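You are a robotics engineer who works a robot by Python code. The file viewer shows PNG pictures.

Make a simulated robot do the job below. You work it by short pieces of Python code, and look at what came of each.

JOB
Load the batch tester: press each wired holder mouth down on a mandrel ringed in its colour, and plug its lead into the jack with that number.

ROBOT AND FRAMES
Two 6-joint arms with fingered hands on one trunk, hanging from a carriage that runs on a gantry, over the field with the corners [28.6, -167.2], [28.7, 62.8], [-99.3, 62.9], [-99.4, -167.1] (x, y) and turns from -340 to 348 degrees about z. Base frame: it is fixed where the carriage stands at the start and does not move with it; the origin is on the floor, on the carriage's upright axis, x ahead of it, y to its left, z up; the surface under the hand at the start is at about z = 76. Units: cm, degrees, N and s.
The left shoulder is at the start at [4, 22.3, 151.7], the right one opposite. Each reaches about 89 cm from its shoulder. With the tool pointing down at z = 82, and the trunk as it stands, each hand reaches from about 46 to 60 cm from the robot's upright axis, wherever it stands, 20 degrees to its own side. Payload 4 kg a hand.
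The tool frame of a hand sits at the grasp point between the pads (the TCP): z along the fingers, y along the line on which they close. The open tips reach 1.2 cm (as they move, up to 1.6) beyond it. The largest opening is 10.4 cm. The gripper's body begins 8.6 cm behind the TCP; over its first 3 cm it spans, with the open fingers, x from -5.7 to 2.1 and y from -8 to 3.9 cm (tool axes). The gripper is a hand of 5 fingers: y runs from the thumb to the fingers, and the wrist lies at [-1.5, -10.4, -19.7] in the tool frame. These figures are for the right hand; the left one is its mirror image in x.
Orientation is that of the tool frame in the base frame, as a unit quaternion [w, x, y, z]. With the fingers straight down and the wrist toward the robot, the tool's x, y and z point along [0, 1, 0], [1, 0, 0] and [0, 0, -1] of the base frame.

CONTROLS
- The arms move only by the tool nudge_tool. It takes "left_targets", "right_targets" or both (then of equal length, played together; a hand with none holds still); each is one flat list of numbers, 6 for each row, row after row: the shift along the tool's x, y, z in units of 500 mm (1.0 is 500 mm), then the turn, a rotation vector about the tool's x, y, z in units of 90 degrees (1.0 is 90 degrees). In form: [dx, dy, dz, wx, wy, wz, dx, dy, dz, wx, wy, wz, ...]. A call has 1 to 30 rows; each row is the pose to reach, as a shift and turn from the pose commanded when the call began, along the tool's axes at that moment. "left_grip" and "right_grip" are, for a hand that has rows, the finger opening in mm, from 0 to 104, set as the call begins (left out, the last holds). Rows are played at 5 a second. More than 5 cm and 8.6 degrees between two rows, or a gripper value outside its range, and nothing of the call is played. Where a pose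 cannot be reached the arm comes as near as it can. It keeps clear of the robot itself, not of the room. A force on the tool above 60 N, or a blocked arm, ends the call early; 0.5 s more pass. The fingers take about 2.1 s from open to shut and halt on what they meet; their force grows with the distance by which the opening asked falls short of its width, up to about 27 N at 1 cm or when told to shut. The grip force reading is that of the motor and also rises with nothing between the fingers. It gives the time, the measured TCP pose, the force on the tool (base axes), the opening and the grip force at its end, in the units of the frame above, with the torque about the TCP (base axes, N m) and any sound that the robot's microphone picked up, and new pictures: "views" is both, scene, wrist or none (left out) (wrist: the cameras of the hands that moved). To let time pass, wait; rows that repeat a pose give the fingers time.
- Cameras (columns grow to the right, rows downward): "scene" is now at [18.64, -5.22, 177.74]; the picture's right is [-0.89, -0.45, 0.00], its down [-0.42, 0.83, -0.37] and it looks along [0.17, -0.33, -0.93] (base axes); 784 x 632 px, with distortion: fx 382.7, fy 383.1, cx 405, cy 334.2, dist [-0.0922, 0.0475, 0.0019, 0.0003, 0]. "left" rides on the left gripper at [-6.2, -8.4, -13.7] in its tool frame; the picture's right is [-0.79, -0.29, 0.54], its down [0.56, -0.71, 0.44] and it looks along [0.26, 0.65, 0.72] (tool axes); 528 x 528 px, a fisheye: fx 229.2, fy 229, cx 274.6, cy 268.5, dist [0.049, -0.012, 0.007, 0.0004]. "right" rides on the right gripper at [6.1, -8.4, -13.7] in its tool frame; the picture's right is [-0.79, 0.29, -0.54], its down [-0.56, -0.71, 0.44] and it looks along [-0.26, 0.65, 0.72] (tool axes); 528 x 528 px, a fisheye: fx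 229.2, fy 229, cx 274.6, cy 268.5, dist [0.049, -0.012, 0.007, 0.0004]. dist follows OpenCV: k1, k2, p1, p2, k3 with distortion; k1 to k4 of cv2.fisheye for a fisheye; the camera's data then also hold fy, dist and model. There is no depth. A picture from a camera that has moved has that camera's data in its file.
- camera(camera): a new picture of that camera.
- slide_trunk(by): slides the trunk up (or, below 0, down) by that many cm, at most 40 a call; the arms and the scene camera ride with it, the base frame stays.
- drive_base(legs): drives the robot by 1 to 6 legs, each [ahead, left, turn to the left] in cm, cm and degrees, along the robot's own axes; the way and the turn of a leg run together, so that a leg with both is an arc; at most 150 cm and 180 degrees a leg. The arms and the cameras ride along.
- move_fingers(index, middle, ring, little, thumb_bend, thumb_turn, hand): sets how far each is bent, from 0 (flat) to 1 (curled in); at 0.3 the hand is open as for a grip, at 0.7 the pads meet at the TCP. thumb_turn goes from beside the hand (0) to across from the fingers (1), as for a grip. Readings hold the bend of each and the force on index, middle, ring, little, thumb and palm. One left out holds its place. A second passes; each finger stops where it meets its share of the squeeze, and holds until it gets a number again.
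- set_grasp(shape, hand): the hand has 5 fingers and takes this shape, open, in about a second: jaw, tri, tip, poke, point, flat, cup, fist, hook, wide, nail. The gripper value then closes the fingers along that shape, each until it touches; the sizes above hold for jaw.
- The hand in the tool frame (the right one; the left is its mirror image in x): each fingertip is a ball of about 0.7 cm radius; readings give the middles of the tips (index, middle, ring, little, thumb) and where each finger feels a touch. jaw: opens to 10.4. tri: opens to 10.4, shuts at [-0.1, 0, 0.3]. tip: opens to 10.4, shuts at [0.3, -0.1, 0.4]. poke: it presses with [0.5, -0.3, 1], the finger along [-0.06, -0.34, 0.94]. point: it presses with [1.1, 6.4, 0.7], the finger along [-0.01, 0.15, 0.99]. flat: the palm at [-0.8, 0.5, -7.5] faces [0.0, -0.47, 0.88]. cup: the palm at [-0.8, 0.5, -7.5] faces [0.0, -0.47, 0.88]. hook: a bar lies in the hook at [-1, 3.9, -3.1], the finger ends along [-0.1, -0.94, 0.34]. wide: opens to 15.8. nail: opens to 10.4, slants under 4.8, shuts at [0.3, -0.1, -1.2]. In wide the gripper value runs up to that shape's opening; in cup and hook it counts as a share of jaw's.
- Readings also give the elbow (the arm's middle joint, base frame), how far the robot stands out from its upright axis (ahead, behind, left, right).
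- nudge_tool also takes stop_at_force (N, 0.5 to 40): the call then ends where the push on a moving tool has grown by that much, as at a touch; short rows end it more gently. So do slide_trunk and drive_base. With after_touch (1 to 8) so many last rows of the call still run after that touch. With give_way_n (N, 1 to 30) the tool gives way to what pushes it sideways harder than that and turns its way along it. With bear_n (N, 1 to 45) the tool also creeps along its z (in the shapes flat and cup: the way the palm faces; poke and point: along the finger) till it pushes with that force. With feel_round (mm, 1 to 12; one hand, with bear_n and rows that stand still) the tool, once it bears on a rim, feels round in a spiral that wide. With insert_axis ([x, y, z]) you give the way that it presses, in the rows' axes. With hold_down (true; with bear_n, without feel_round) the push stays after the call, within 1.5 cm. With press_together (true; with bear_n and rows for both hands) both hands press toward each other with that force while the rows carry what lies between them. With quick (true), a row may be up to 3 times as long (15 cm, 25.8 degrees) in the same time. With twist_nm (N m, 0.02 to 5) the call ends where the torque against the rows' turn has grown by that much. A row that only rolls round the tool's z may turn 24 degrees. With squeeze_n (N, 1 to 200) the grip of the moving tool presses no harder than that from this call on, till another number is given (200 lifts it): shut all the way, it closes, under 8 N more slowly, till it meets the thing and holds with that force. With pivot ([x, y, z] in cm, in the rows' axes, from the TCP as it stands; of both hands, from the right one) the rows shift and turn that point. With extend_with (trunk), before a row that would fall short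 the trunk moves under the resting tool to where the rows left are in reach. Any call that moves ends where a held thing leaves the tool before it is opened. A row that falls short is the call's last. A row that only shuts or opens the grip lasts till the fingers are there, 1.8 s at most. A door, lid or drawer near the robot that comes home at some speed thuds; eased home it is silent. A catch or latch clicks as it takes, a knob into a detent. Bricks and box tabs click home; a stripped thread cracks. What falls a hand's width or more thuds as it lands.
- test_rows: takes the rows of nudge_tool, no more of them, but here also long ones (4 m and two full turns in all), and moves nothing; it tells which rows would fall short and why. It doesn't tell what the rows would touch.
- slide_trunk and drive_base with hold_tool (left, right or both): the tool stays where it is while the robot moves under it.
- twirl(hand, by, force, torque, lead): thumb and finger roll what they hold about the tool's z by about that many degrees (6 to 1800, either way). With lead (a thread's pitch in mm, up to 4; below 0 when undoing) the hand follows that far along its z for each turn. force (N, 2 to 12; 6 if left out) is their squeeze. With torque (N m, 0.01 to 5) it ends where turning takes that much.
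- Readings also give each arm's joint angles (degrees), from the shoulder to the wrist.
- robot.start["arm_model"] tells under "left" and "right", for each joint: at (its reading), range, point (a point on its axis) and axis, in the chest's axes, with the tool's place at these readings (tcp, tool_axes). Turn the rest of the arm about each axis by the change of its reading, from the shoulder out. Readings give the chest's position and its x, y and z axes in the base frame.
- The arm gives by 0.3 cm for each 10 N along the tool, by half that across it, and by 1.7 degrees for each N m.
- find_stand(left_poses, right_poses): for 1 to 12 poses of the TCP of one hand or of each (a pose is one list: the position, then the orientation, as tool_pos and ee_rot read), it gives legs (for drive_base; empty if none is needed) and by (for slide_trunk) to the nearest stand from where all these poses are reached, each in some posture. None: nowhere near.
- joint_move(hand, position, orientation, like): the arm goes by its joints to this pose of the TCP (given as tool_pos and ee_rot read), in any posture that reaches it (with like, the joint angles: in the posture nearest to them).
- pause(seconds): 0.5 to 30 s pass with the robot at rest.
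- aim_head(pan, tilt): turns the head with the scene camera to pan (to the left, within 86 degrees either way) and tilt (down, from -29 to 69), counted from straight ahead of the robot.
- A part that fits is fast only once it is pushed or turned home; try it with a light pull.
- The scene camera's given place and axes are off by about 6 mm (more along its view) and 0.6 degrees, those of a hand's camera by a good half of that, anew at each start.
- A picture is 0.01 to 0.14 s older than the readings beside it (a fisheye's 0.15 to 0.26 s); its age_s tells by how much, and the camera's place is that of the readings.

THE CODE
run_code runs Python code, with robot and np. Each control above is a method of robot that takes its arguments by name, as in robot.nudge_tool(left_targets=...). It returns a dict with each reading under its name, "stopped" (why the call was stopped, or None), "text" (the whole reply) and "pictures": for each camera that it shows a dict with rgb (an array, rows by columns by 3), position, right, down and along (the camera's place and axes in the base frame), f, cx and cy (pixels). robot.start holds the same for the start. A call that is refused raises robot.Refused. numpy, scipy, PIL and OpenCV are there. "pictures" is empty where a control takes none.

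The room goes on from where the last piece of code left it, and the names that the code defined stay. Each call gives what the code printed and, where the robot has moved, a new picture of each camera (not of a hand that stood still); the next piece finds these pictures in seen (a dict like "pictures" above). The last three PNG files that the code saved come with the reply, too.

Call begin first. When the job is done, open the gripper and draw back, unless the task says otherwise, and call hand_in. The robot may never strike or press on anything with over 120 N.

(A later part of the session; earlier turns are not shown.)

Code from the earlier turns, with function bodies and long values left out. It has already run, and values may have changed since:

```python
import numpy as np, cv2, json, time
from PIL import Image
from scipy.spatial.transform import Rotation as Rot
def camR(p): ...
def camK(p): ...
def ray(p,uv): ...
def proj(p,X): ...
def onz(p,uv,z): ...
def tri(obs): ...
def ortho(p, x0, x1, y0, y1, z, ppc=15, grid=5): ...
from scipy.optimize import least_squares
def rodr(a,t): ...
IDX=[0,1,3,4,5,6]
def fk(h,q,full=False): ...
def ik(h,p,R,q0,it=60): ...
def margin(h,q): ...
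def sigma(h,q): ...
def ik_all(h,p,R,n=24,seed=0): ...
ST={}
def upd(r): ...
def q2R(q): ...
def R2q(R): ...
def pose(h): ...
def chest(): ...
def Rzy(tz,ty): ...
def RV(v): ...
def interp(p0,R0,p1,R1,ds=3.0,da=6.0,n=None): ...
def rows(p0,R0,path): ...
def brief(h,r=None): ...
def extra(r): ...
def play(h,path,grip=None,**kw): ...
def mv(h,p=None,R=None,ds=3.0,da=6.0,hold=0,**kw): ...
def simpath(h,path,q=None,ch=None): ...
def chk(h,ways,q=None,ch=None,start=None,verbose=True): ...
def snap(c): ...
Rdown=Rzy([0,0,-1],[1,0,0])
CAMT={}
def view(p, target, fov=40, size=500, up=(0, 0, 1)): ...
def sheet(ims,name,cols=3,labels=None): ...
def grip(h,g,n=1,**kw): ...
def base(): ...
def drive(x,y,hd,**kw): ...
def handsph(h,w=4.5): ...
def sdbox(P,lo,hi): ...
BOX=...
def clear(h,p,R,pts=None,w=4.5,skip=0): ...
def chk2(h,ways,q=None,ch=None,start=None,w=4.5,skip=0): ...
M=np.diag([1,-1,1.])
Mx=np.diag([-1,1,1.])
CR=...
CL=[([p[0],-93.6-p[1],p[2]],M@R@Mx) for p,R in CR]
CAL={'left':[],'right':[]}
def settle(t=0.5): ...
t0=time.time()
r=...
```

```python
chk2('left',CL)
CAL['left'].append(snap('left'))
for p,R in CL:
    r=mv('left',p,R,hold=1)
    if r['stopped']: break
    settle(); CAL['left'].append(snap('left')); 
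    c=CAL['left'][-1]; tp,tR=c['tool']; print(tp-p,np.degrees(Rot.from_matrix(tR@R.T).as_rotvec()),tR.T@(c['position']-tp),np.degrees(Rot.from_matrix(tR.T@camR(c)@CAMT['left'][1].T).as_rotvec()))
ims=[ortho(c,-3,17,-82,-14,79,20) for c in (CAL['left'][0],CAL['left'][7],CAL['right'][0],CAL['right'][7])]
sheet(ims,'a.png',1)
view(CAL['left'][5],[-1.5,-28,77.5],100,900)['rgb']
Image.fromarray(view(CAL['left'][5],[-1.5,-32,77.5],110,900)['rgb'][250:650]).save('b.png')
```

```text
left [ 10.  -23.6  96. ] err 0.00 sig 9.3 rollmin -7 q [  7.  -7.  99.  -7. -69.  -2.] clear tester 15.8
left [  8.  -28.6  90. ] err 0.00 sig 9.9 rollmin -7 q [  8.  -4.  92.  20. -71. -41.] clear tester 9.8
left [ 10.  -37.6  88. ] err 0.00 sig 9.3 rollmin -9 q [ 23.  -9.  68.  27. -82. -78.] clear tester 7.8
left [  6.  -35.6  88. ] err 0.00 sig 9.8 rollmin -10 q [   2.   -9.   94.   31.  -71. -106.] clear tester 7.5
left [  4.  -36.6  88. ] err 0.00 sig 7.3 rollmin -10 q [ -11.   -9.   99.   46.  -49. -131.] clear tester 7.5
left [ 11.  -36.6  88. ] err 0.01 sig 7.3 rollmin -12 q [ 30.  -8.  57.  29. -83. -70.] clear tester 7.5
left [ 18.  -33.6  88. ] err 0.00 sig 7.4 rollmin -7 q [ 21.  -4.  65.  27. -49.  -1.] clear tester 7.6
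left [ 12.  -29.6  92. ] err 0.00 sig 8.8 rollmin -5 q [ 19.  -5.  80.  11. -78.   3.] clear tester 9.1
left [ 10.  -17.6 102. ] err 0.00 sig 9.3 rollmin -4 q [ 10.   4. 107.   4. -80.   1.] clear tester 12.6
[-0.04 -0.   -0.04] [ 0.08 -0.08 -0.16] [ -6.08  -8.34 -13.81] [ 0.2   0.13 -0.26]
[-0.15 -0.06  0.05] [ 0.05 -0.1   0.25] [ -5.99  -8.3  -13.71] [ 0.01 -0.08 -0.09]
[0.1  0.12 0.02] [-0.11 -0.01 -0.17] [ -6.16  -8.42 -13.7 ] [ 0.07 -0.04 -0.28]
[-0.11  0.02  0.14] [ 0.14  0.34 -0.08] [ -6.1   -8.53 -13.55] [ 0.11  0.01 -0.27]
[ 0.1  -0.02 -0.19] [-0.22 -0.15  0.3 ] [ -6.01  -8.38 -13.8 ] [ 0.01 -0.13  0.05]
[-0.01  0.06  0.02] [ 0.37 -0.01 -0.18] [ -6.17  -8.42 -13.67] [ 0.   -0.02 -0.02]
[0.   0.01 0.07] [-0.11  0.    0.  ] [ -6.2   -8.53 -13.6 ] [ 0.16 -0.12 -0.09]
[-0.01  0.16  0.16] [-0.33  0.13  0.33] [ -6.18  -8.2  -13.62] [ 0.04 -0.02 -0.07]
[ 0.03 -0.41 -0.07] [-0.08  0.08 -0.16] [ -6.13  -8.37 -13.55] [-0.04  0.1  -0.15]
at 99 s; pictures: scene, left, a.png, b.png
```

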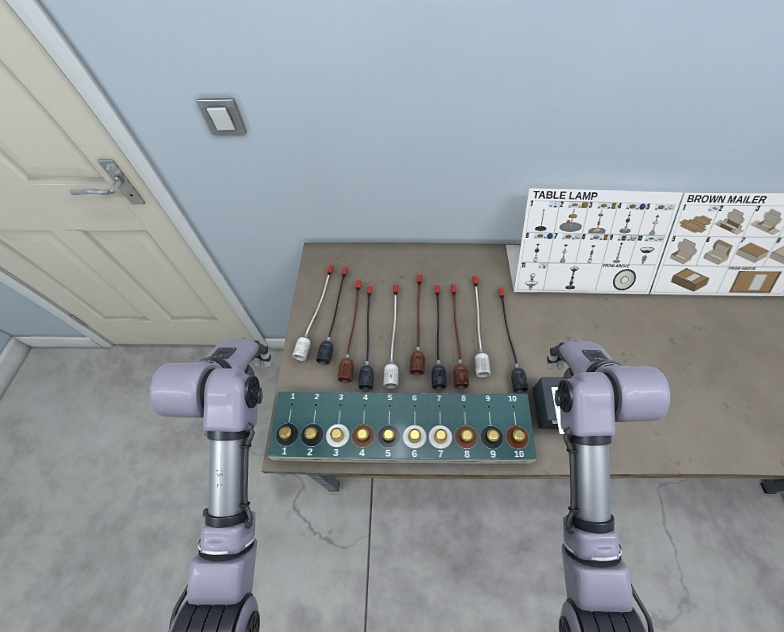

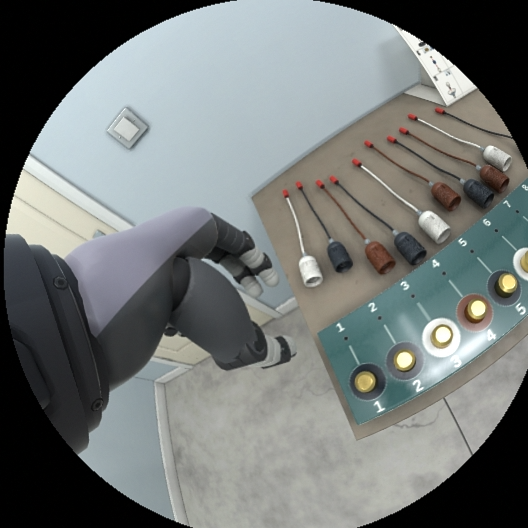

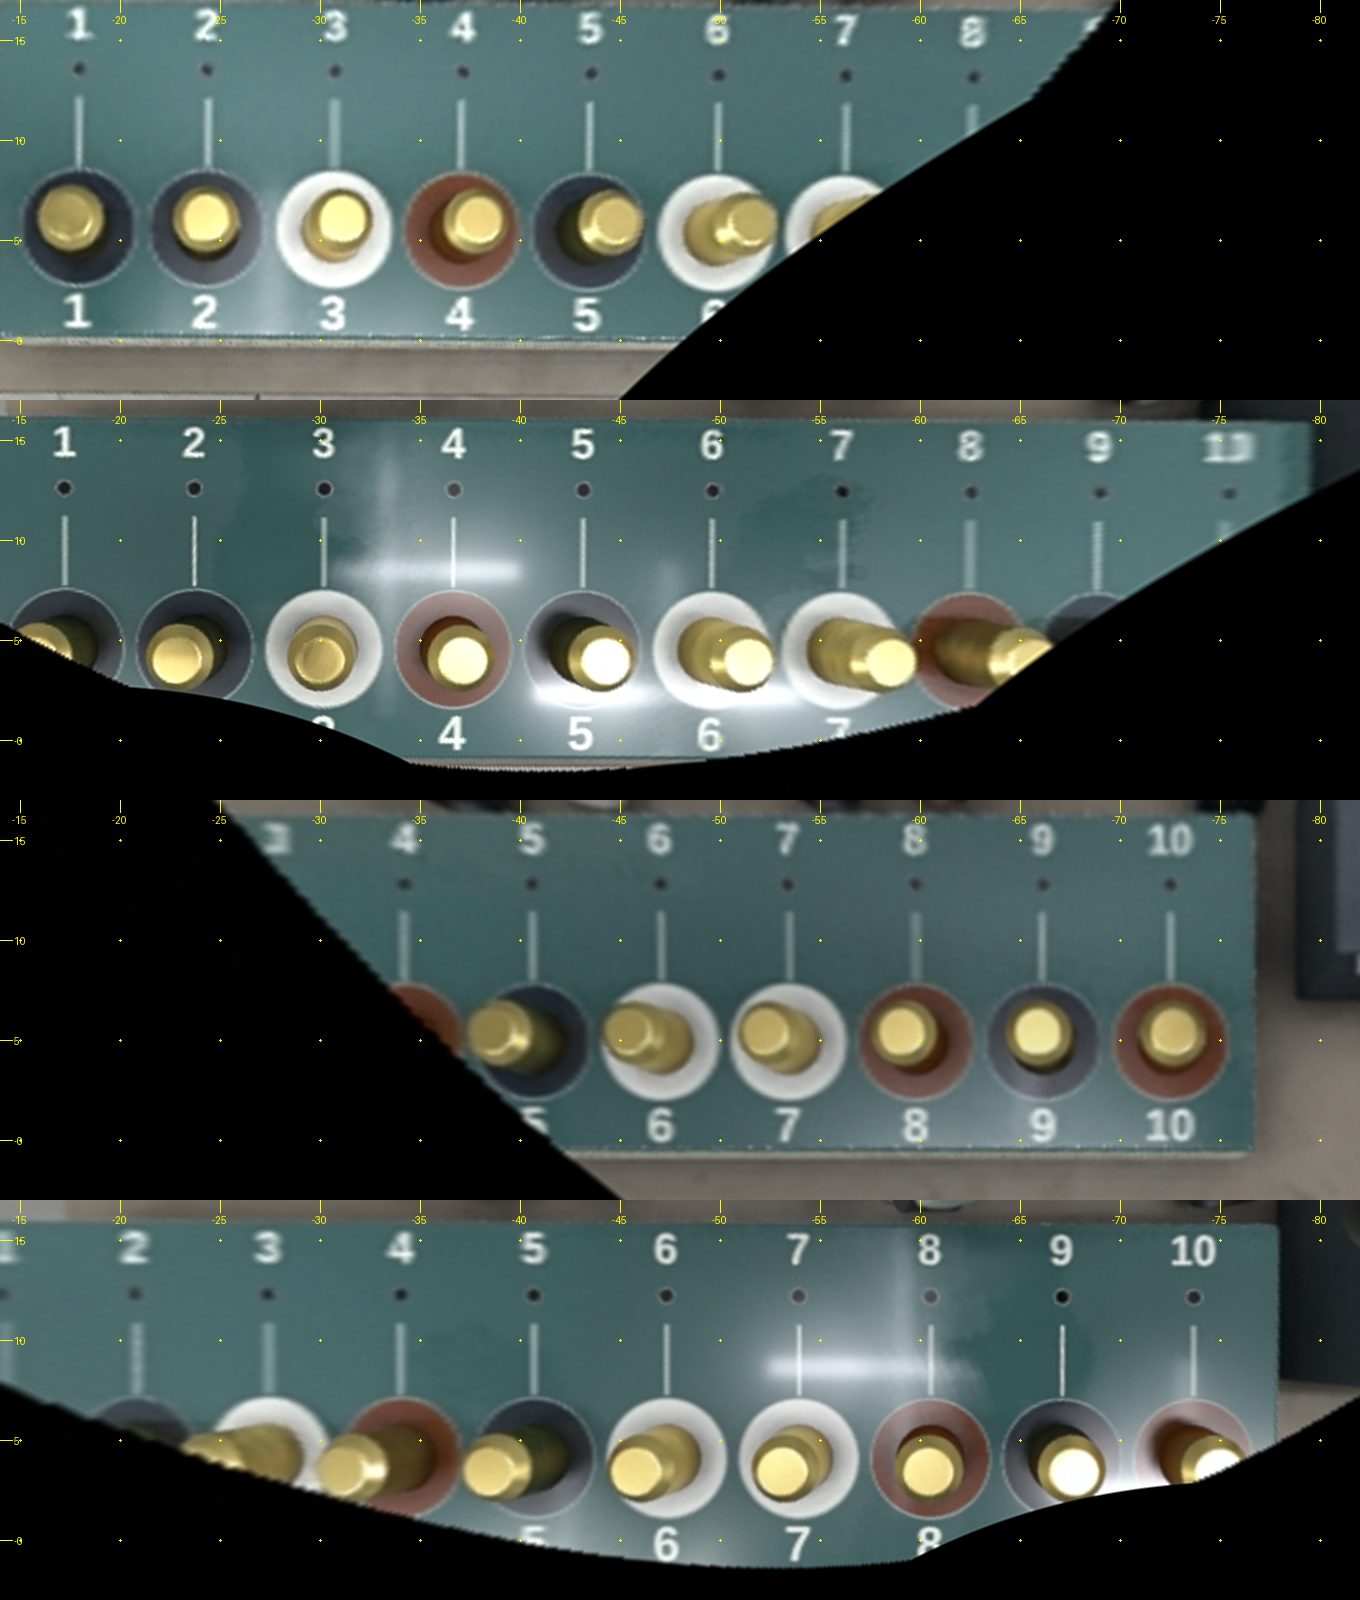

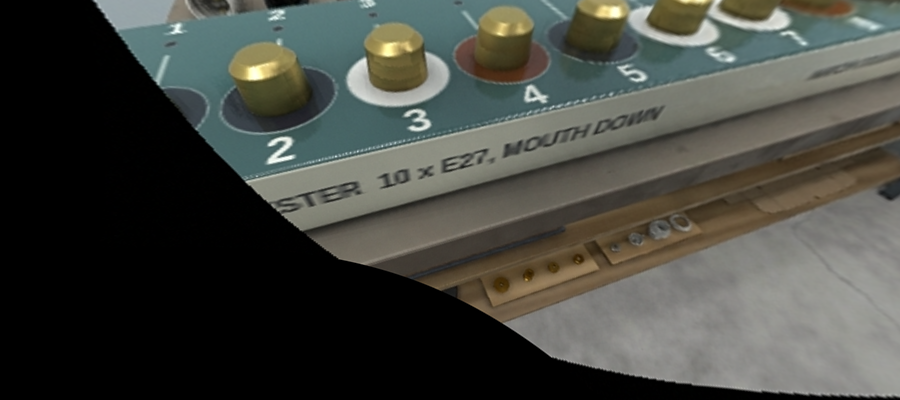

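```python
def patch(p,c,z,hx,hy,ppc=20):
    xs=c[0]+np.arange(-hx*ppc,hx*ppc+1)/ppc; ys=c[1]+np.arange(-hy*ppc,hy*ppc+1)/ppc
    X,Y=np.meshgrid(xs,ys,indexing='ij'); uv=proj(p,np.stack([X,Y,np.full(X.shape,z)],-1)).reshape(X.shape+(2,)).astype(np.float32)
    return cv2.remap(p['rgb'],uv[...,0],uv[...,1],cv2.INTER_CUBIC).astype(float),X,Y,uv
ims=[ortho(c,-3,17,-82,-14,80.8,20) for c in (CAL['left'][0],CAL['left'][7],CAL['right'][0],CAL['right'][7])]
sheet(ims,'a.png',1)
```

```text
at 99 s; pictures: a.png
```

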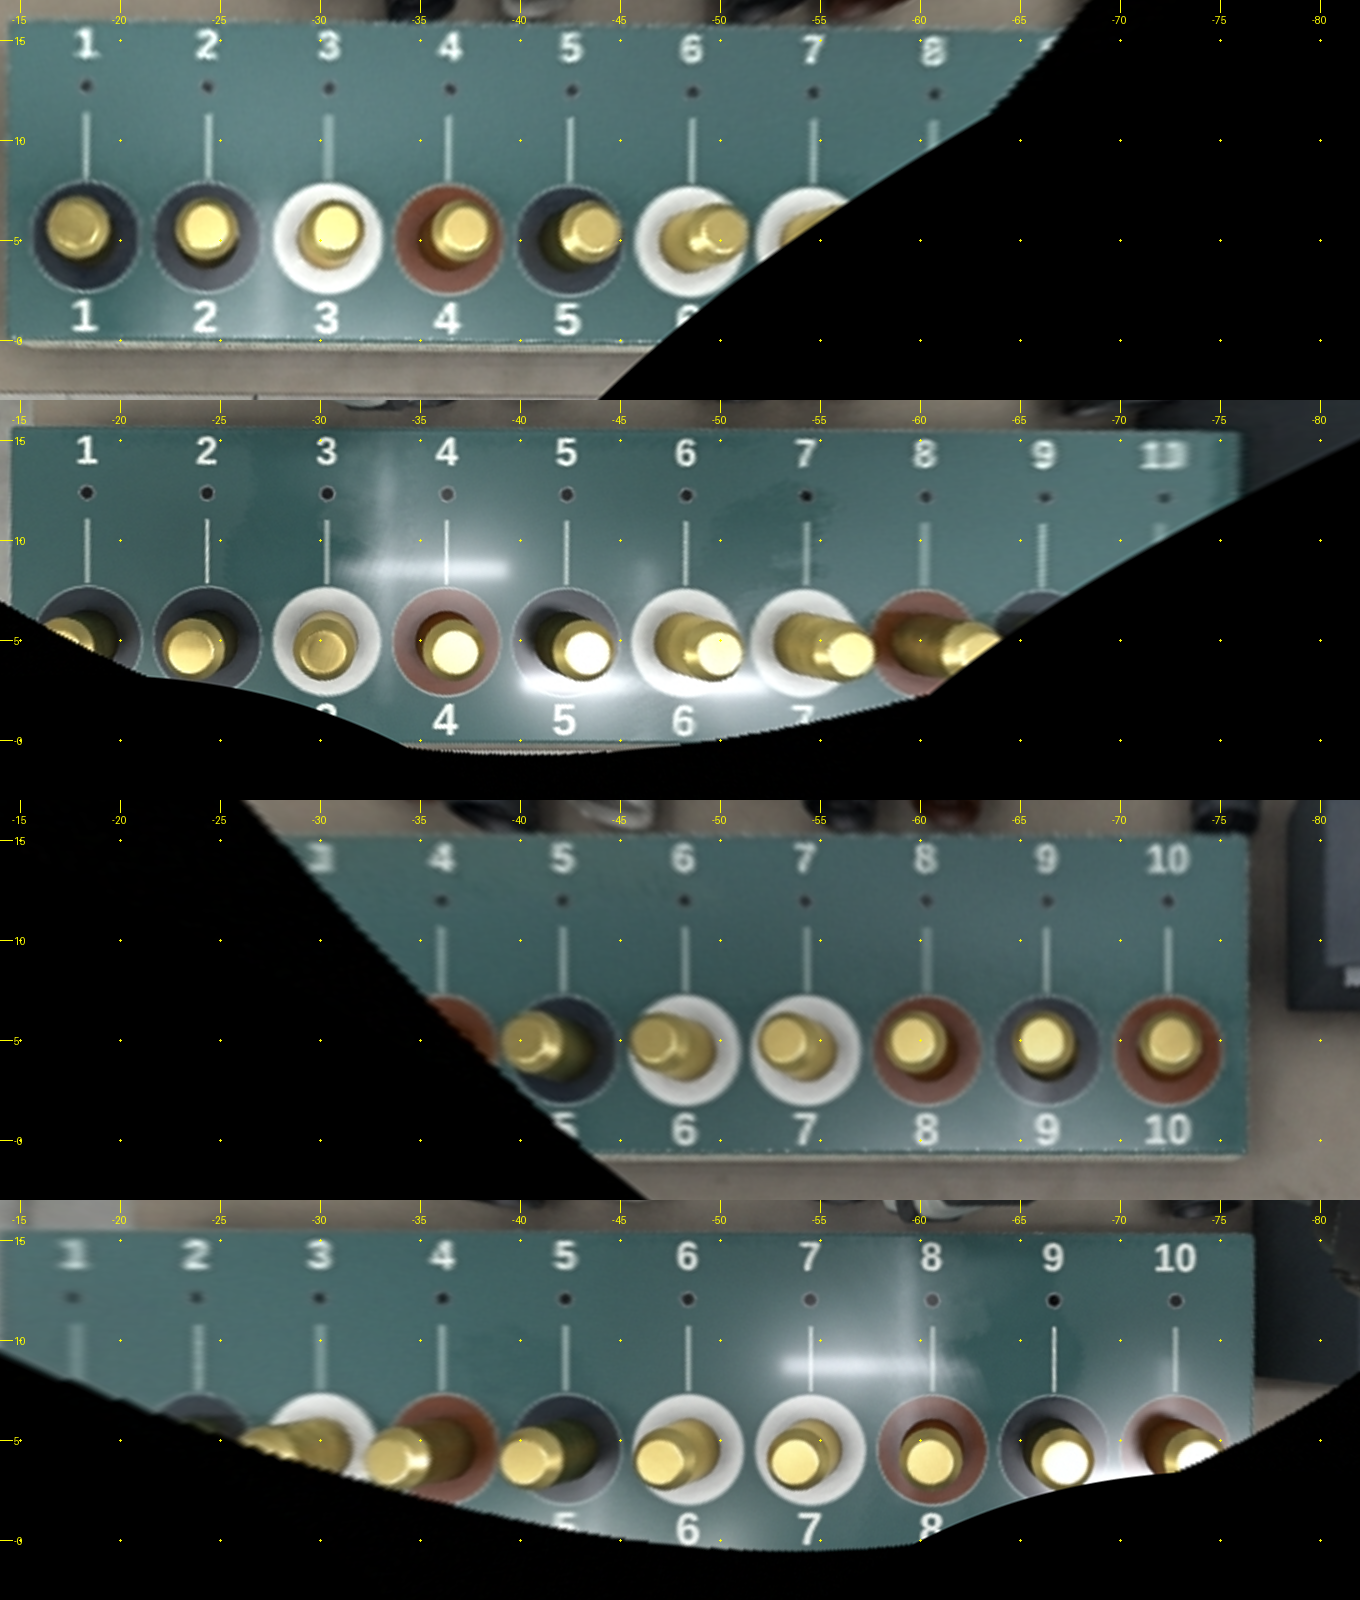

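```python
from scipy import ndimage as ndi
def feat(p,c,z,kind):
    # kind 'j' dark dot, 'd' white digit ; returns world xy on plane z
    hx,hy=(0.85,1.0) if kind=='j' else (1.05,1.7)
    c=np.array(c[:2],float)
    for it in range(4):
        P,X,Y,uv=patch(p,c,z,hx,hy)
        if uv.min()<3 or uv[...,0].max()>p['rgb'].shape[1]-4 or uv[...,1].max()>p['rgb'].shape[0]-4: return None
        B=np.r_[P[:,0],P[:,-1],P[:,1],P[:,-2]]
        teal=(B[:,1]-B[:,0]>10)&(B[:,1]>45)
        if teal.mean()<0.95: return None
        g=P[...,1] if kind=='j' else P[...,0]
        l=np.median(g[:,:3]); r_=np.median(g[:,-3:]); bg=np.linspace(l,r_,g.shape[1])[None,:]
        d=(bg-g) if kind=='j' else (g-bg)
        d=ndi.gaussian_filter(d,1)
        if d.max()<(12 if kind=='j' else 45): return None
        w=np.maximum(d-0.4*d.max(),0)
        if kind=='j':
            lab,n=ndi.label(w>0); w=w*(lab==lab.flat[d.argmax()])
        c=np.array([(w*X).sum(),(w*Y).sum()])/w.sum()
    edge=w[0].sum()+w[-1].sum()+w[:,0].sum()+w[:,-1].sum()
    if edge>0.01*w.sum(): return None
    return c
F0={}
for i in range(10):
    y=-18.3-6.0*i; F0[('j',i)]=[12.2,y];F0[('b',i)]=[14.35,y];F0[('f',i)]=[0.8,y]
def getobs(p,F,z,tol=0.9):
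    o={}
    for k,c in F.items():
        X=np.array([c[0],c[1],z]); v=p['position']-X; dist=np.linalg.norm(v)
        if v[2]/dist<0.42 or dist>45: continue
        f=feat(p,c,z,'j' if k[0]=='j' else 'd')
        if f is not None and np.linalg.norm(f-np.array(c[:2]))<tol: o[k]=proj(p,[f[0],f[1],z])[0]
    return o
OBS=[]
for h in CAL:
    for p in CAL[h]:
        o=getobs(p,F0,80.9); OBS.append((h,p,o))
print([len(o[2]) for o in OBS])
keys=sorted(F0)
def corr(p,d):
    q=dict(p); R=camR(p); q['position']=p['position']+R@d[:3]; R2=R@RV(d[3:6]); q['right'],q['down'],q['along']=R2.T; return q
def fromtool(p):
    h=p['cam']; tp,tR=p['tool']; q=dict(p); q['position']=tp+tR@CAMT[h][0]; q['right'],q['down'],q['along']=(tR@CAMT[h][1]).T; return q
for h in CAL:
    CAMT[h]=(np.mean([c['tool'][1].T@(c['position']-c['tool'][0]) for c in CAL[h]],0),Rot.from_matrix([c['tool'][1].T@camR(c) for c in CAL[h]]).mean().as_matrix())
def BA(mode,per=None):
    def unpack(x):
        D={'left':x[:6],'right':x[6:12]}; z=x[12]; F={k:np.r_[x[13+2*i:15+2*i],z] for i,k in enumerate(keys)}; return D,z,F
    ps=[fromtool(p) if mode=='tool' else p for h,p,o in OBS]
    n0=13+2*len(keys)
    def res(x):
        D,z,F=unpack(x); r=[]
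        for j,((h,_,o),p) in enumerate(zip(OBS,ps)):
            if not o: continue
            d=D[h]+(x[n0+6*j:n0+6*j+6] if per else 0)
            r.append((proj(corr(p,d),[F[k] for k in o])-np.array(list(o.values()))).ravel()/0.3)
        r.append(x[:12]/0.5); r.append(np.array([x[13+2*i:15+2*i]-F0[k] for i,k in enumerate(keys)]).ravel()/2)
        if per: r.append((x[n0:].reshape(-1,6)/np.array(per).repeat(3)).ravel())
        return np.concatenate(r)
    x0=np.r_[np.zeros(12),80.9,np.array([F0[k] for k in keys]).ravel(),np.zeros(6*len(OBS) if per else 0)]
    s=least_squares(res,x0,loss='soft_l1'); D,z,F=unpack(s.x); n=2*sum(len(o[2]) for o in OBS)
    print(mode,per,'rms px',np.sqrt(np.mean(s.fun[:n]**2))*0.3,'med',np.median(np.abs(s.fun[:n]))*0.3,'z',z,D)
    if per: print('per-view std',s.x[n0:].reshape(-1,6).std(0))
    return D,z,F
BA('cam');BA('tool')
D,ZT,F=BA('cam',(0.07,0.1))
for t in 'jbf': print(t,np.array([F[(t,i)][:2] for i in range(10)]).T)
```

```text
[15, 13, 15, 4, 4, 0, 7, 17, 12, 12, 9, 16, 13, 10, 8, 2, 11, 18, 11, 7]
cam None rms px 0.5463457307085204 med 0.33930958757891005 z 80.92492348332213 {'left': array([ 0.19, -0.12, -0.22, -0.81,  0.61, -0.2 ]), 'right': array([-0.01,  0.28, -0.02,  0.01,  0.18, -0.05])}
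tool None rms px 0.48185795367035544 med 0.2711417060348822 z 80.9456397622851 {'left': array([ 0.44,  0.11, -0.39, -0.66,  0.05, -0.42]), 'right': array([ 0.04, -0.02,  0.01, -0.36,  0.  , -0.26])}
cam (0.07, 0.1) rms px 0.12572767157384757 med 0.05861718450019282 z 80.9081940074745 {'left': array([ 0.38,  0.15, -0.33, -0.42,  0.17, -0.29]), 'right': array([ 0.08,  0.11,  0.01, -0.25,  0.03, -0.05])}
per-view std [0.06 0.05 0.06 0.04 0.04 0.04]
j [[ 11.86  11.85  11.84  11.84  11.83  11.82  11.8   11.79  11.78  11.77]
 [-18.58 -24.6  -30.62 -36.63 -42.64 -48.66 -54.66 -60.68 -66.69 -72.7 ]]
b [[ 13.92  13.95  13.96  13.94  13.98  13.92  14.07  13.9   13.93  13.89]
 [-18.59 -24.58 -30.65 -36.68 -42.6  -48.59 -54.67 -60.63 -66.67 -72.75]]
f [[  0.8    0.49   0.49   0.49   0.49   0.45   0.8    0.45   0.49   0.4 ]
 [-18.3  -24.56 -30.67 -36.66 -42.6  -48.59 -54.3  -60.64 -66.67 -72.74]]
at 99 s; pictures: none, as the robot has not moved
```

```python
def avgpose(p):
    a=fromtool(p); q=dict(p); q['position']=(p['position']+a['position'])/2
    R=Rot.from_matrix([camR(p),camR(a)]).mean().as_matrix(); q['right'],q['down'],q['along']=R.T; return q
RAW={h:list(CAL[h]) for h in CAL}
F0={k:list(F[k][:2]) for k in keys}
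F0[('f',0)]=[0.5,-18.6];F0[('f',6)]=[0.47,-54.66]
OBS=[]
for h in CAL:
    for p in RAW[h]:
        o=getobs(corr(avgpose(p),D[h]),F0,ZT,0.5); OBS.append((h,avgpose(p),o))
print([len(o[2]) for o in OBS])
D,ZT,F=BA('cam',(0.05,0.08))
for t in 'jbf': print(t,np.array([F[(t,i)][:2] for i in range(10)]).T)
DC=dict(D)
def cal(p): return corr(avgpose(p),DC[p['cam']]) if p['cam']!='scene' else p
def shot(c): return cal(snap(c))
C={h:[cal(p) for p in RAW[h]] for h in RAW}
ims=[ortho(c,14,36,-82,-12,78,20) for c in (C['left'][7],C['left'][9],C['right'][7],C['right'][9])]
sheet(ims,'a.png',1)
```

```text
[17, 15, 21, 17, 16, 3, 19, 19, 17, 14, 14, 16, 19, 20, 13, 4, 19, 18, 16, 11]
cam (0.05, 0.08) rms px 0.20802105392836534 med 0.07742340897351598 z 80.97930325995269 {'left': array([ 0.4 ,  0.16, -0.38, -0.4 ,  0.19, -0.29]), 'right': array([ 0.11,  0.07, -0.01, -0.28, -0.04, -0.09])}
per-view std [0.04 0.03 0.03 0.03 0.02 0.04]
j [[ 11.78  11.78  11.77  11.77  11.76  11.76  11.74  11.75  11.74  11.74]
 [-18.62 -24.62 -30.64 -36.64 -42.65 -48.65 -54.65 -60.65 -66.66 -72.66]]
b [[ 13.84  13.87  13.89  13.86  13.91  13.86  14.04  13.85  13.88  13.84]
 [-18.62 -24.6  -30.67 -36.69 -42.61 -48.59 -54.65 -60.6  -66.64 -72.72]]
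f [[  0.36   0.44   0.43   0.43   0.44   0.4    0.6    0.43   0.47   0.38]
 [-18.6  -24.57 -30.67 -36.65 -42.58 -48.56 -54.61 -60.61 -66.63 -72.71]]
at 99 s; pictures: a.png
```

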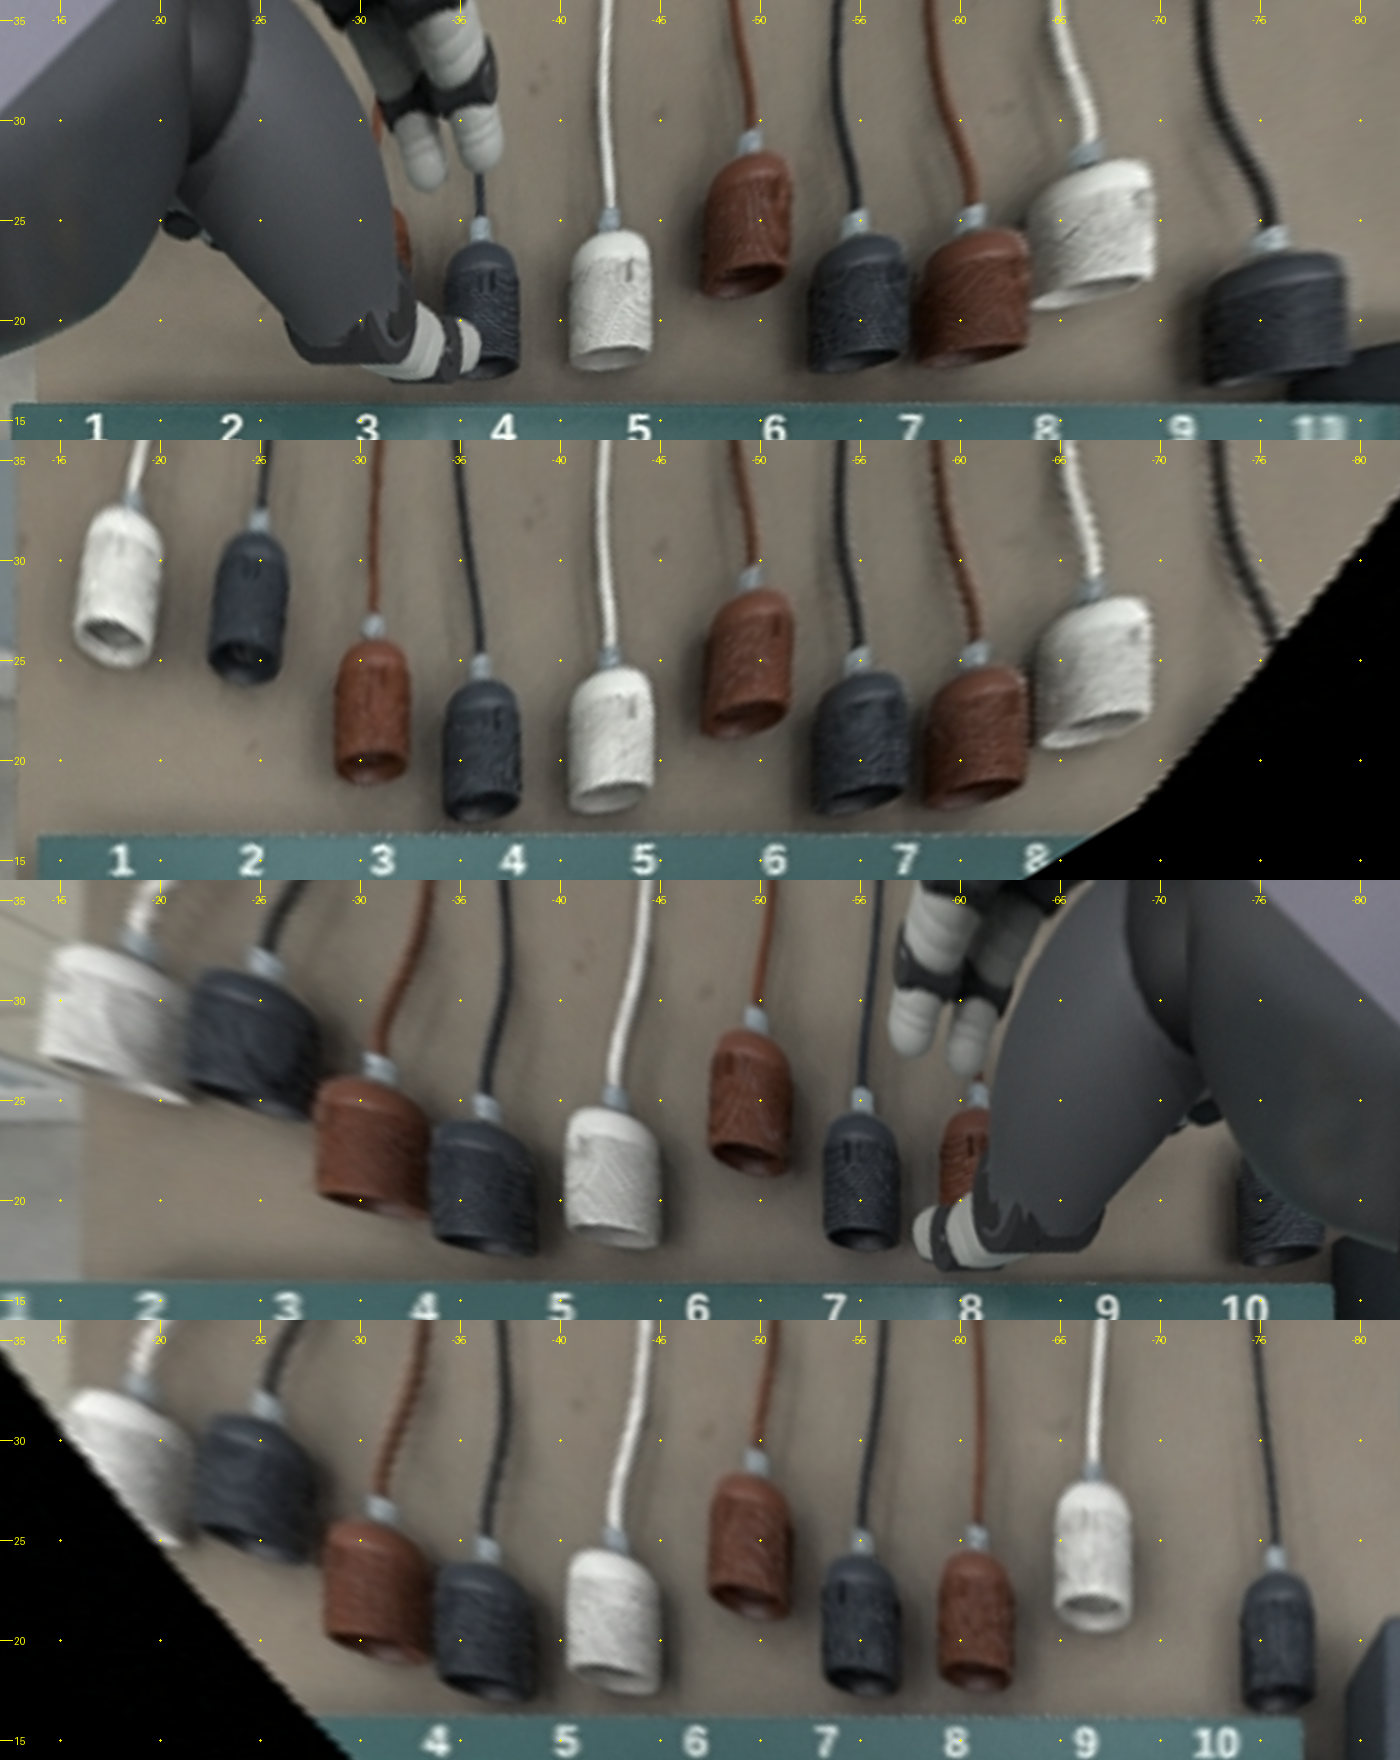

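```python
def circ(c,ax,r,n=40):
    ax=np.array(ax,float);ax/=np.linalg.norm(ax); u=np.cross(ax,[0.3,0.5,0.8]);u/=np.linalg.norm(u);v=np.cross(ax,u); t=np.linspace(0,2*np.pi,n+1)
    return np.array(c)+r*(np.cos(t)[:,None]*u+np.sin(t)[:,None]*v)
def draw(v,P,col=(255,0,255),dots=False):
    uv=proj(v,P)
    if dots or len(uv)==1:
        for a in uv: cv2.circle(v['rgb'],tuple(int(round(x*16)) for x in a),20,col,-1,cv2.LINE_AA,4)
    else: cv2.polylines(v['rgb'],[np.round(uv*16).astype(np.int32)],False,col,1,cv2.LINE_AA,4)
def zoom(p,target,half=5,size=450,up=(0,0,1)):
    d=np.linalg.norm(np.array(target)-p['position']); z=(np.array(target)-p['position'])/d
    if abs(z@np.array(up))>0.95: up=(1,0,0)
    return view(p,target,2*np.degrees(np.arctan(half/d)),size,up)
JY=[-18.625-6.005*i for i in range(10)]; JX=[11.78-0.005*i for i in range(10)]
ZT=81.0
JACK=[np.array([JX[i],JY[i],ZT]) for i in range(10)]
MAN=[j-[7.5,0,0] for j in JACK]
ims=[]
for c,i in((C['left'][5],2),(C['left'][4],1),(C['left'][3],2),(C['right'][5],7),(C['right'][4],7),(C['right'][6],7)):
    v=zoom(c,MAN[i]+[0,0,1.5],4)
    draw(v,circ(MAN[i],[0,0,1],2.7),dots=True);draw(v,circ(MAN[i],[0,0,1],1.4),dots=True);draw(v,circ(MAN[i]+[0,0,3],[0,0,1],1.0),(0,0,255),dots=True); ims.append(v)
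sheet(ims,'a.png',3)
```

```text
at 99 s; pictures: a.png
```

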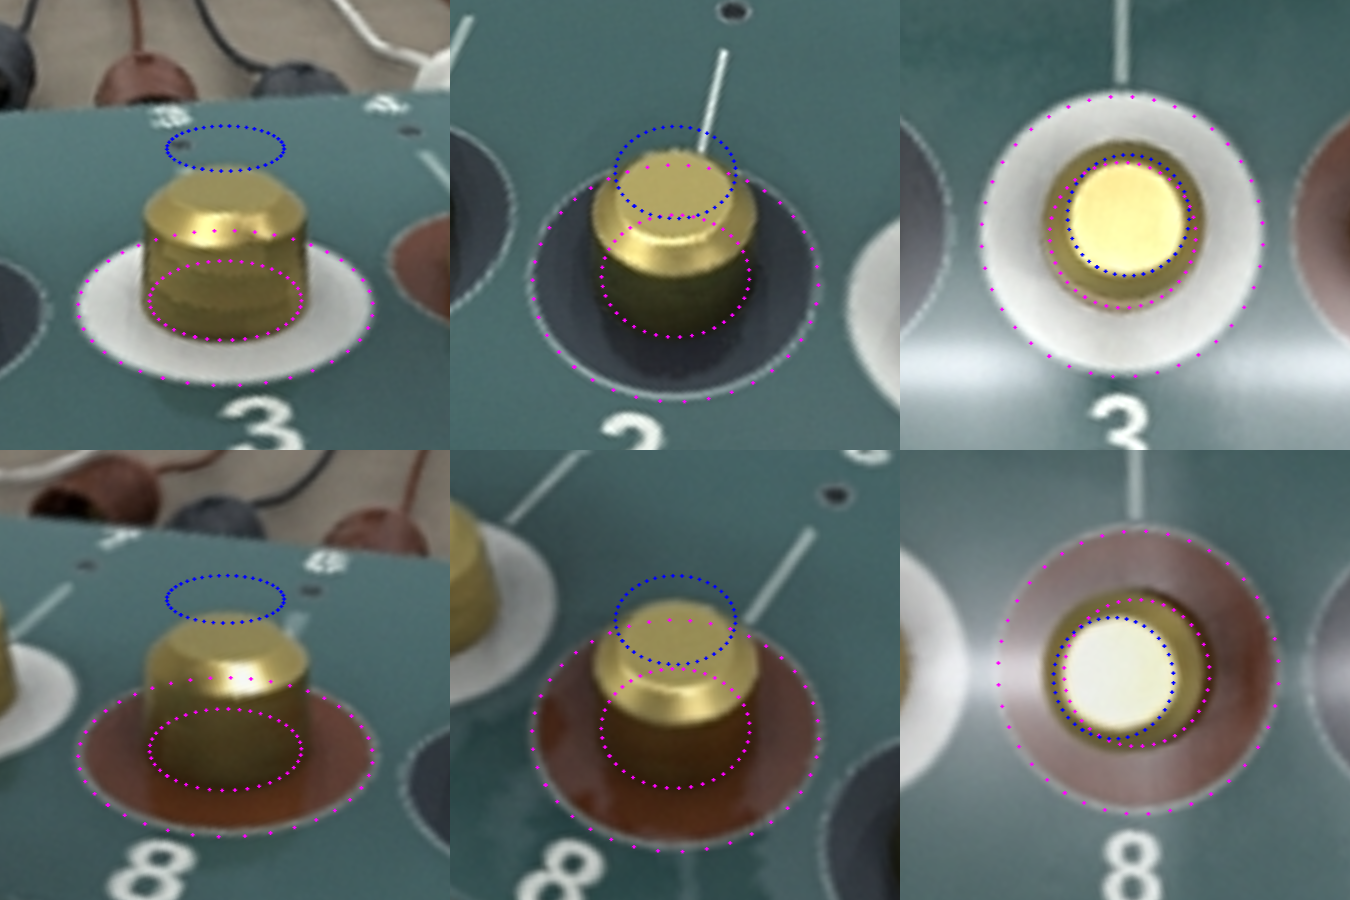

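```python
BOX['tester']=([-0.7,-76.7,76],[15.2,-14.6,81]); BOX['printer']=([5,-94,76],[18,-78.5,87])
HOLD={1:([25.6,-17.7],[33.4,-18.8],'W'),2:([24.6,-24.3],[32.4,-25.1],'K'),3:([19.5,-30.6],[27.3,-30.8],'B'),4:([17.6,-36.2],[25.3,-36.1],'K'),5:([18.0,-42.6],[25.6,-42.6],'W'),
 6:([21.9,-49.5],[29.6,-49.7],'B'),7:([17.9,-55.1],[25.6,-55.0],'K'),8:([18.2,-60.8],[25.8,-60.9],'B'),9:([21.2,-66.6],[28.9,-66.7],'W'),10:([17.1,-75.9],[24.8,-75.8],'K')}
def Rpick(al,yaw=0): a=np.radians(al); return RV([0,0,yaw])@Rzy([-np.sin(a),0,-np.cos(a)],[0,-1,0])
def Rput(al,yaw=0): a=np.radians(al); return RV([0,0,yaw])@Rzy([np.cos(a),0,-np.sin(a)],[0,-1,0])
def qscore(h,q,e):
    s=min((q[1]+6)/1.0,(125-q[3])/2,(q[3]-35)/2,(105-abs(q[5]))/2,(160-abs(q[6]))/2,(150-abs(q[4]))/2,(sigma(h,q)-4)*4,(q[0]+50)/2)
    return s-100*e
def evalstand(h,ways,st,q0=None):
    c=np.array([st[0],st[1],st[3]]); Rc=RV([0,0,st[2]]); q=np.array([10,5,0,90,0,-60,0.]) if q0 is None else q0; sc=[];qs=[]
    for p,R in ways:
        q,e=ik(h,Rc.T@(np.array(p)-c),Rc.T@R,q,30); sc.append(qscore(h,q,e if e>0.05 else 0)); qs.append(q)
    return min(sc),qs
def findstand(h,ways,hd,z=143.7,xmax=28):
    W=np.mean([np.array(p)+R@[0,-10.4,-19.7] for p,R in ways],0); Rc=RV([0,0,hd]); sg=1 if h=='left' else -1; best=(-1e9,)
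    for a in(26,32,38,44):
        for l in(26,32,38,44,50):
            b=W-Rc@[a,sg*l,0]
            if b[0]>xmax or b[1]>62: continue
            st=(b[0],b[1],hd,z); s,qs=evalstand(h,ways,st)
            if s>best[0]: best=(s,st,qs)
    return best
al=20
ways=[([21.4,-60.8,90],Rpick(al)),([21.4,-60.8,78],Rpick(al)),([21,-62,100],Rpick(al)),([14,-66,100],RV([0,-45,0])@Rpick(al)),([4.3,-72.7,100],Rput(al)),([4.3,-72.7,84],Rput(al))]
t0=time.time()
for z in(136,143.7):
  for hd in(-20,-45,-70,-90):
    b=findstand('left',ways,hd,z); print(z,hd,round(b[0],1),np.round(b[1],0),[q[IDX].round(0) for q in (b[2][1],b[2][-1])])
print(time.time()-t0)
```

```text
136 -20 -341.4 [-33. -80. -20. 136.] [array([ 32.,  22.,  40.,  57., -92., -85.]), array([ -41.,   -0.,  118.,   78.,  -19., -161.])]
136 -45 -263.6 [-44. -64. -45. 136.] [array([ 33.,  34.,  29.,  71., -82., -81.]), array([-27., -12., 104.,  10.,  -2., -97.])]
136 -70 -15.9 [-38. -33. -70. 136.] [array([ 18.,  35.,  52.,  76., -64., -50.]), array([  -0.,   -9.,   65., -108.,  -34.,   33.])]
136 -90 -8.1 [-28. -11. -90. 136.] [array([ 14.,  34.,  56.,  70., -50., -29.]), array([  33.,   -6.,   19., -103.,  -56.,   48.])]
143.7 -20 -629.2 [-36. -73. -20. 144.] [array([ 38.,  13.,  25.,  49., -81., -90.]), array([ -26.,   -6.,   95.,   93.,  -19., -172.])]
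143.7 -45 -385.7 [-35. -64. -45. 144.] [array([ 20.,  29.,  36.,  74., -73., -82.]), array([ -31.,  -12.,  101.,   73.,    4., -160.])]
143.7 -70 -10.9 [-36. -38. -70. 144.] [array([ 21.,  32.,  31.,  83., -59., -70.]), array([  -4.,   -6.,   55., -124.,  -39.,   55.])]
143.7 -90 -13.8 [-22. -23. -90. 144.] [array([ -8.,  32.,  72.,  73., -37., -29.]), array([  16.,  -11.,   27., -112.,  -62.,   56.])]
8.84289288520813
at 99 s; pictures: none, as the robot has not moved
```

```python
def bestpose(h,R,hd,dz):
    # best wrist place in the chest frame for tool orientation R; dz = TCP z - chest z
    Rc=RV([0,0,hd]); Rl=Rc.T@R; sg=1 if h=='left' else -1; best=(-1e9,); q=np.array([10,5,0,90,0,-60,0.])
    for a in(30,38,46):
        for l in(22,28,34,42,50):
            w=Rl@[0,-10.4,-19.7]; p=np.array([a-w[0],sg*l-w[1],dz])
            for j5 in(-70,0,70):
                q,e=ik(h,p,Rl,np.array([10,10,0,90,j5,-60,0.]),30); s=qscore(h,q,e if e>0.05 else 0)
                if s>best[0]: best=(s,p,q)
    return best
def Rplug(al,az): 
    a=np.radians(al); return RV([0,0,az])@Rzy([-np.cos(a),0,-np.sin(a)],[0,-1,0])
for name,h,R,z in[('L pick20','left',Rpick(20),78),('L put20','left',Rput(20),84),('R pick40','right',Rpick(40),78),('R put40','right',Rput(40),84),('R plug20 az0','right',Rplug(20,0),83),('R plug20 az45','right',Rplug(20,45),83)]:
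    for hd in(-45,-70,-90,-110):
        b=bestpose(h,R,hd,z-138); print(name,hd,round(b[0],1),b[1].round(0),b[2][IDX].round(0))
```

```text
L pick20 -45 16.1 [ 33.  30. -60.] [-11.  26.  93.  67. -69. -48.]
L pick20 -70 17.2 [ 45.  24. -60.] [  2.  11.  84.  44. -59. -25.]
L pick20 -90 15.1 [ 48.  27. -60.] [  1.  10.  83.  33. -49.  -4.]
L pick20 -110 14.2 [ 42.  31. -60.] [-13.  11.  94.  15. -39.  25.]
L put20 -45 0.5 [ 58.  56. -54.] [ 16.  22.  36. -15.  22. -43.]
L put20 -70 3.0 [ 46.  36. -54.] [ -10.    2.   72. -103.  -30.   39.]
L put20 -90 9.5 [ 40.  47. -54.] [-10.   8.  71. -86. -46.  36.]
L put20 -110 15.5 [ 33.  55. -54.] [ -9.  14.  69. -72. -61.  38.]
R pick40 -45 18.4 [ 28. -58. -60.] [-10.  21.  72. -35. -65.  52.]
R pick40 -70 12.2 [ 35. -49. -60.] [-11.  12.  77. -47. -50.  37.]
R pick40 -90 4.5 [ 40. -41. -60.] [-11.   4.  78. -52. -37.  22.]
R pick40 -110 -2.1 [ 44. -36. -60.] [-10.   3.  80. -37. -25.  -5.]
R put40 -45 2.9 [ 48. -25. -54.] [-13.   0.  93.   1. -21.  62.]
R put40 -70 9.0 [ 45. -17. -54.] [-13.   3. 100.  40. -37.  18.]
R put40 -90 11.0 [ 40. -13. -54.] [-13.   5. 102.  55. -51.  -0.]
R put40 -110 16.4 [ 43. -16. -54.] [  1.  14.  87.  71. -69. -16.]
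R plug20 az0 -45 12.8 [ 24. -62. -55.] [ -7.  20.  61. -55. -77.  44.]
R plug20 az0 -70 14.9 [ 33. -55. -55.] [ -9.  14.  66. -73. -61.  40.]
R plug20 az0 -90 9.4 [ 40. -47. -55.] [ -9.   8.  69. -88. -46.  39.]
R plug20 az0 -110 3.4 [ 46. -36. -55.] [  -9.    3.   70. -106.  -31.   43.]
R plug20 az45 -45 9.4 [ 40. -47. -55.] [ -9.   8.  69. -88. -46.  39.]
R plug20 az45 -70 1.5 [ 47. -34. -55.] [  -9.    3.   70. -110.  -26.   46.]
R plug20 az45 -90 -2.3 [ 58. -56. -55.] [ 19.  21.  30. -14.  26. -45.]
R plug20 az45 -110 7.4 [ 51. -48. -55.] [ -1.  25.  50. -33.  36. -28.]
at 99 s; pictures: none, as the robot has not moved
```

```python
r=upd(robot.aim_head(pan=-85,tilt=35)); a=r['pictures']['scene']
r=upd(robot.drive_base(legs=[[0,0,-45]])); extra(r)
r=upd(robot.aim_head(pan=-80,tilt=35)); b=r['pictures']['scene']
sheet([a,b],'a.png',2); print(base())
```

```text
(np.float64(-41.97), np.float64(-46.76), np.float64(-44.16944967909328))
at 104 s; pictures: scene, right, left, a.png
```

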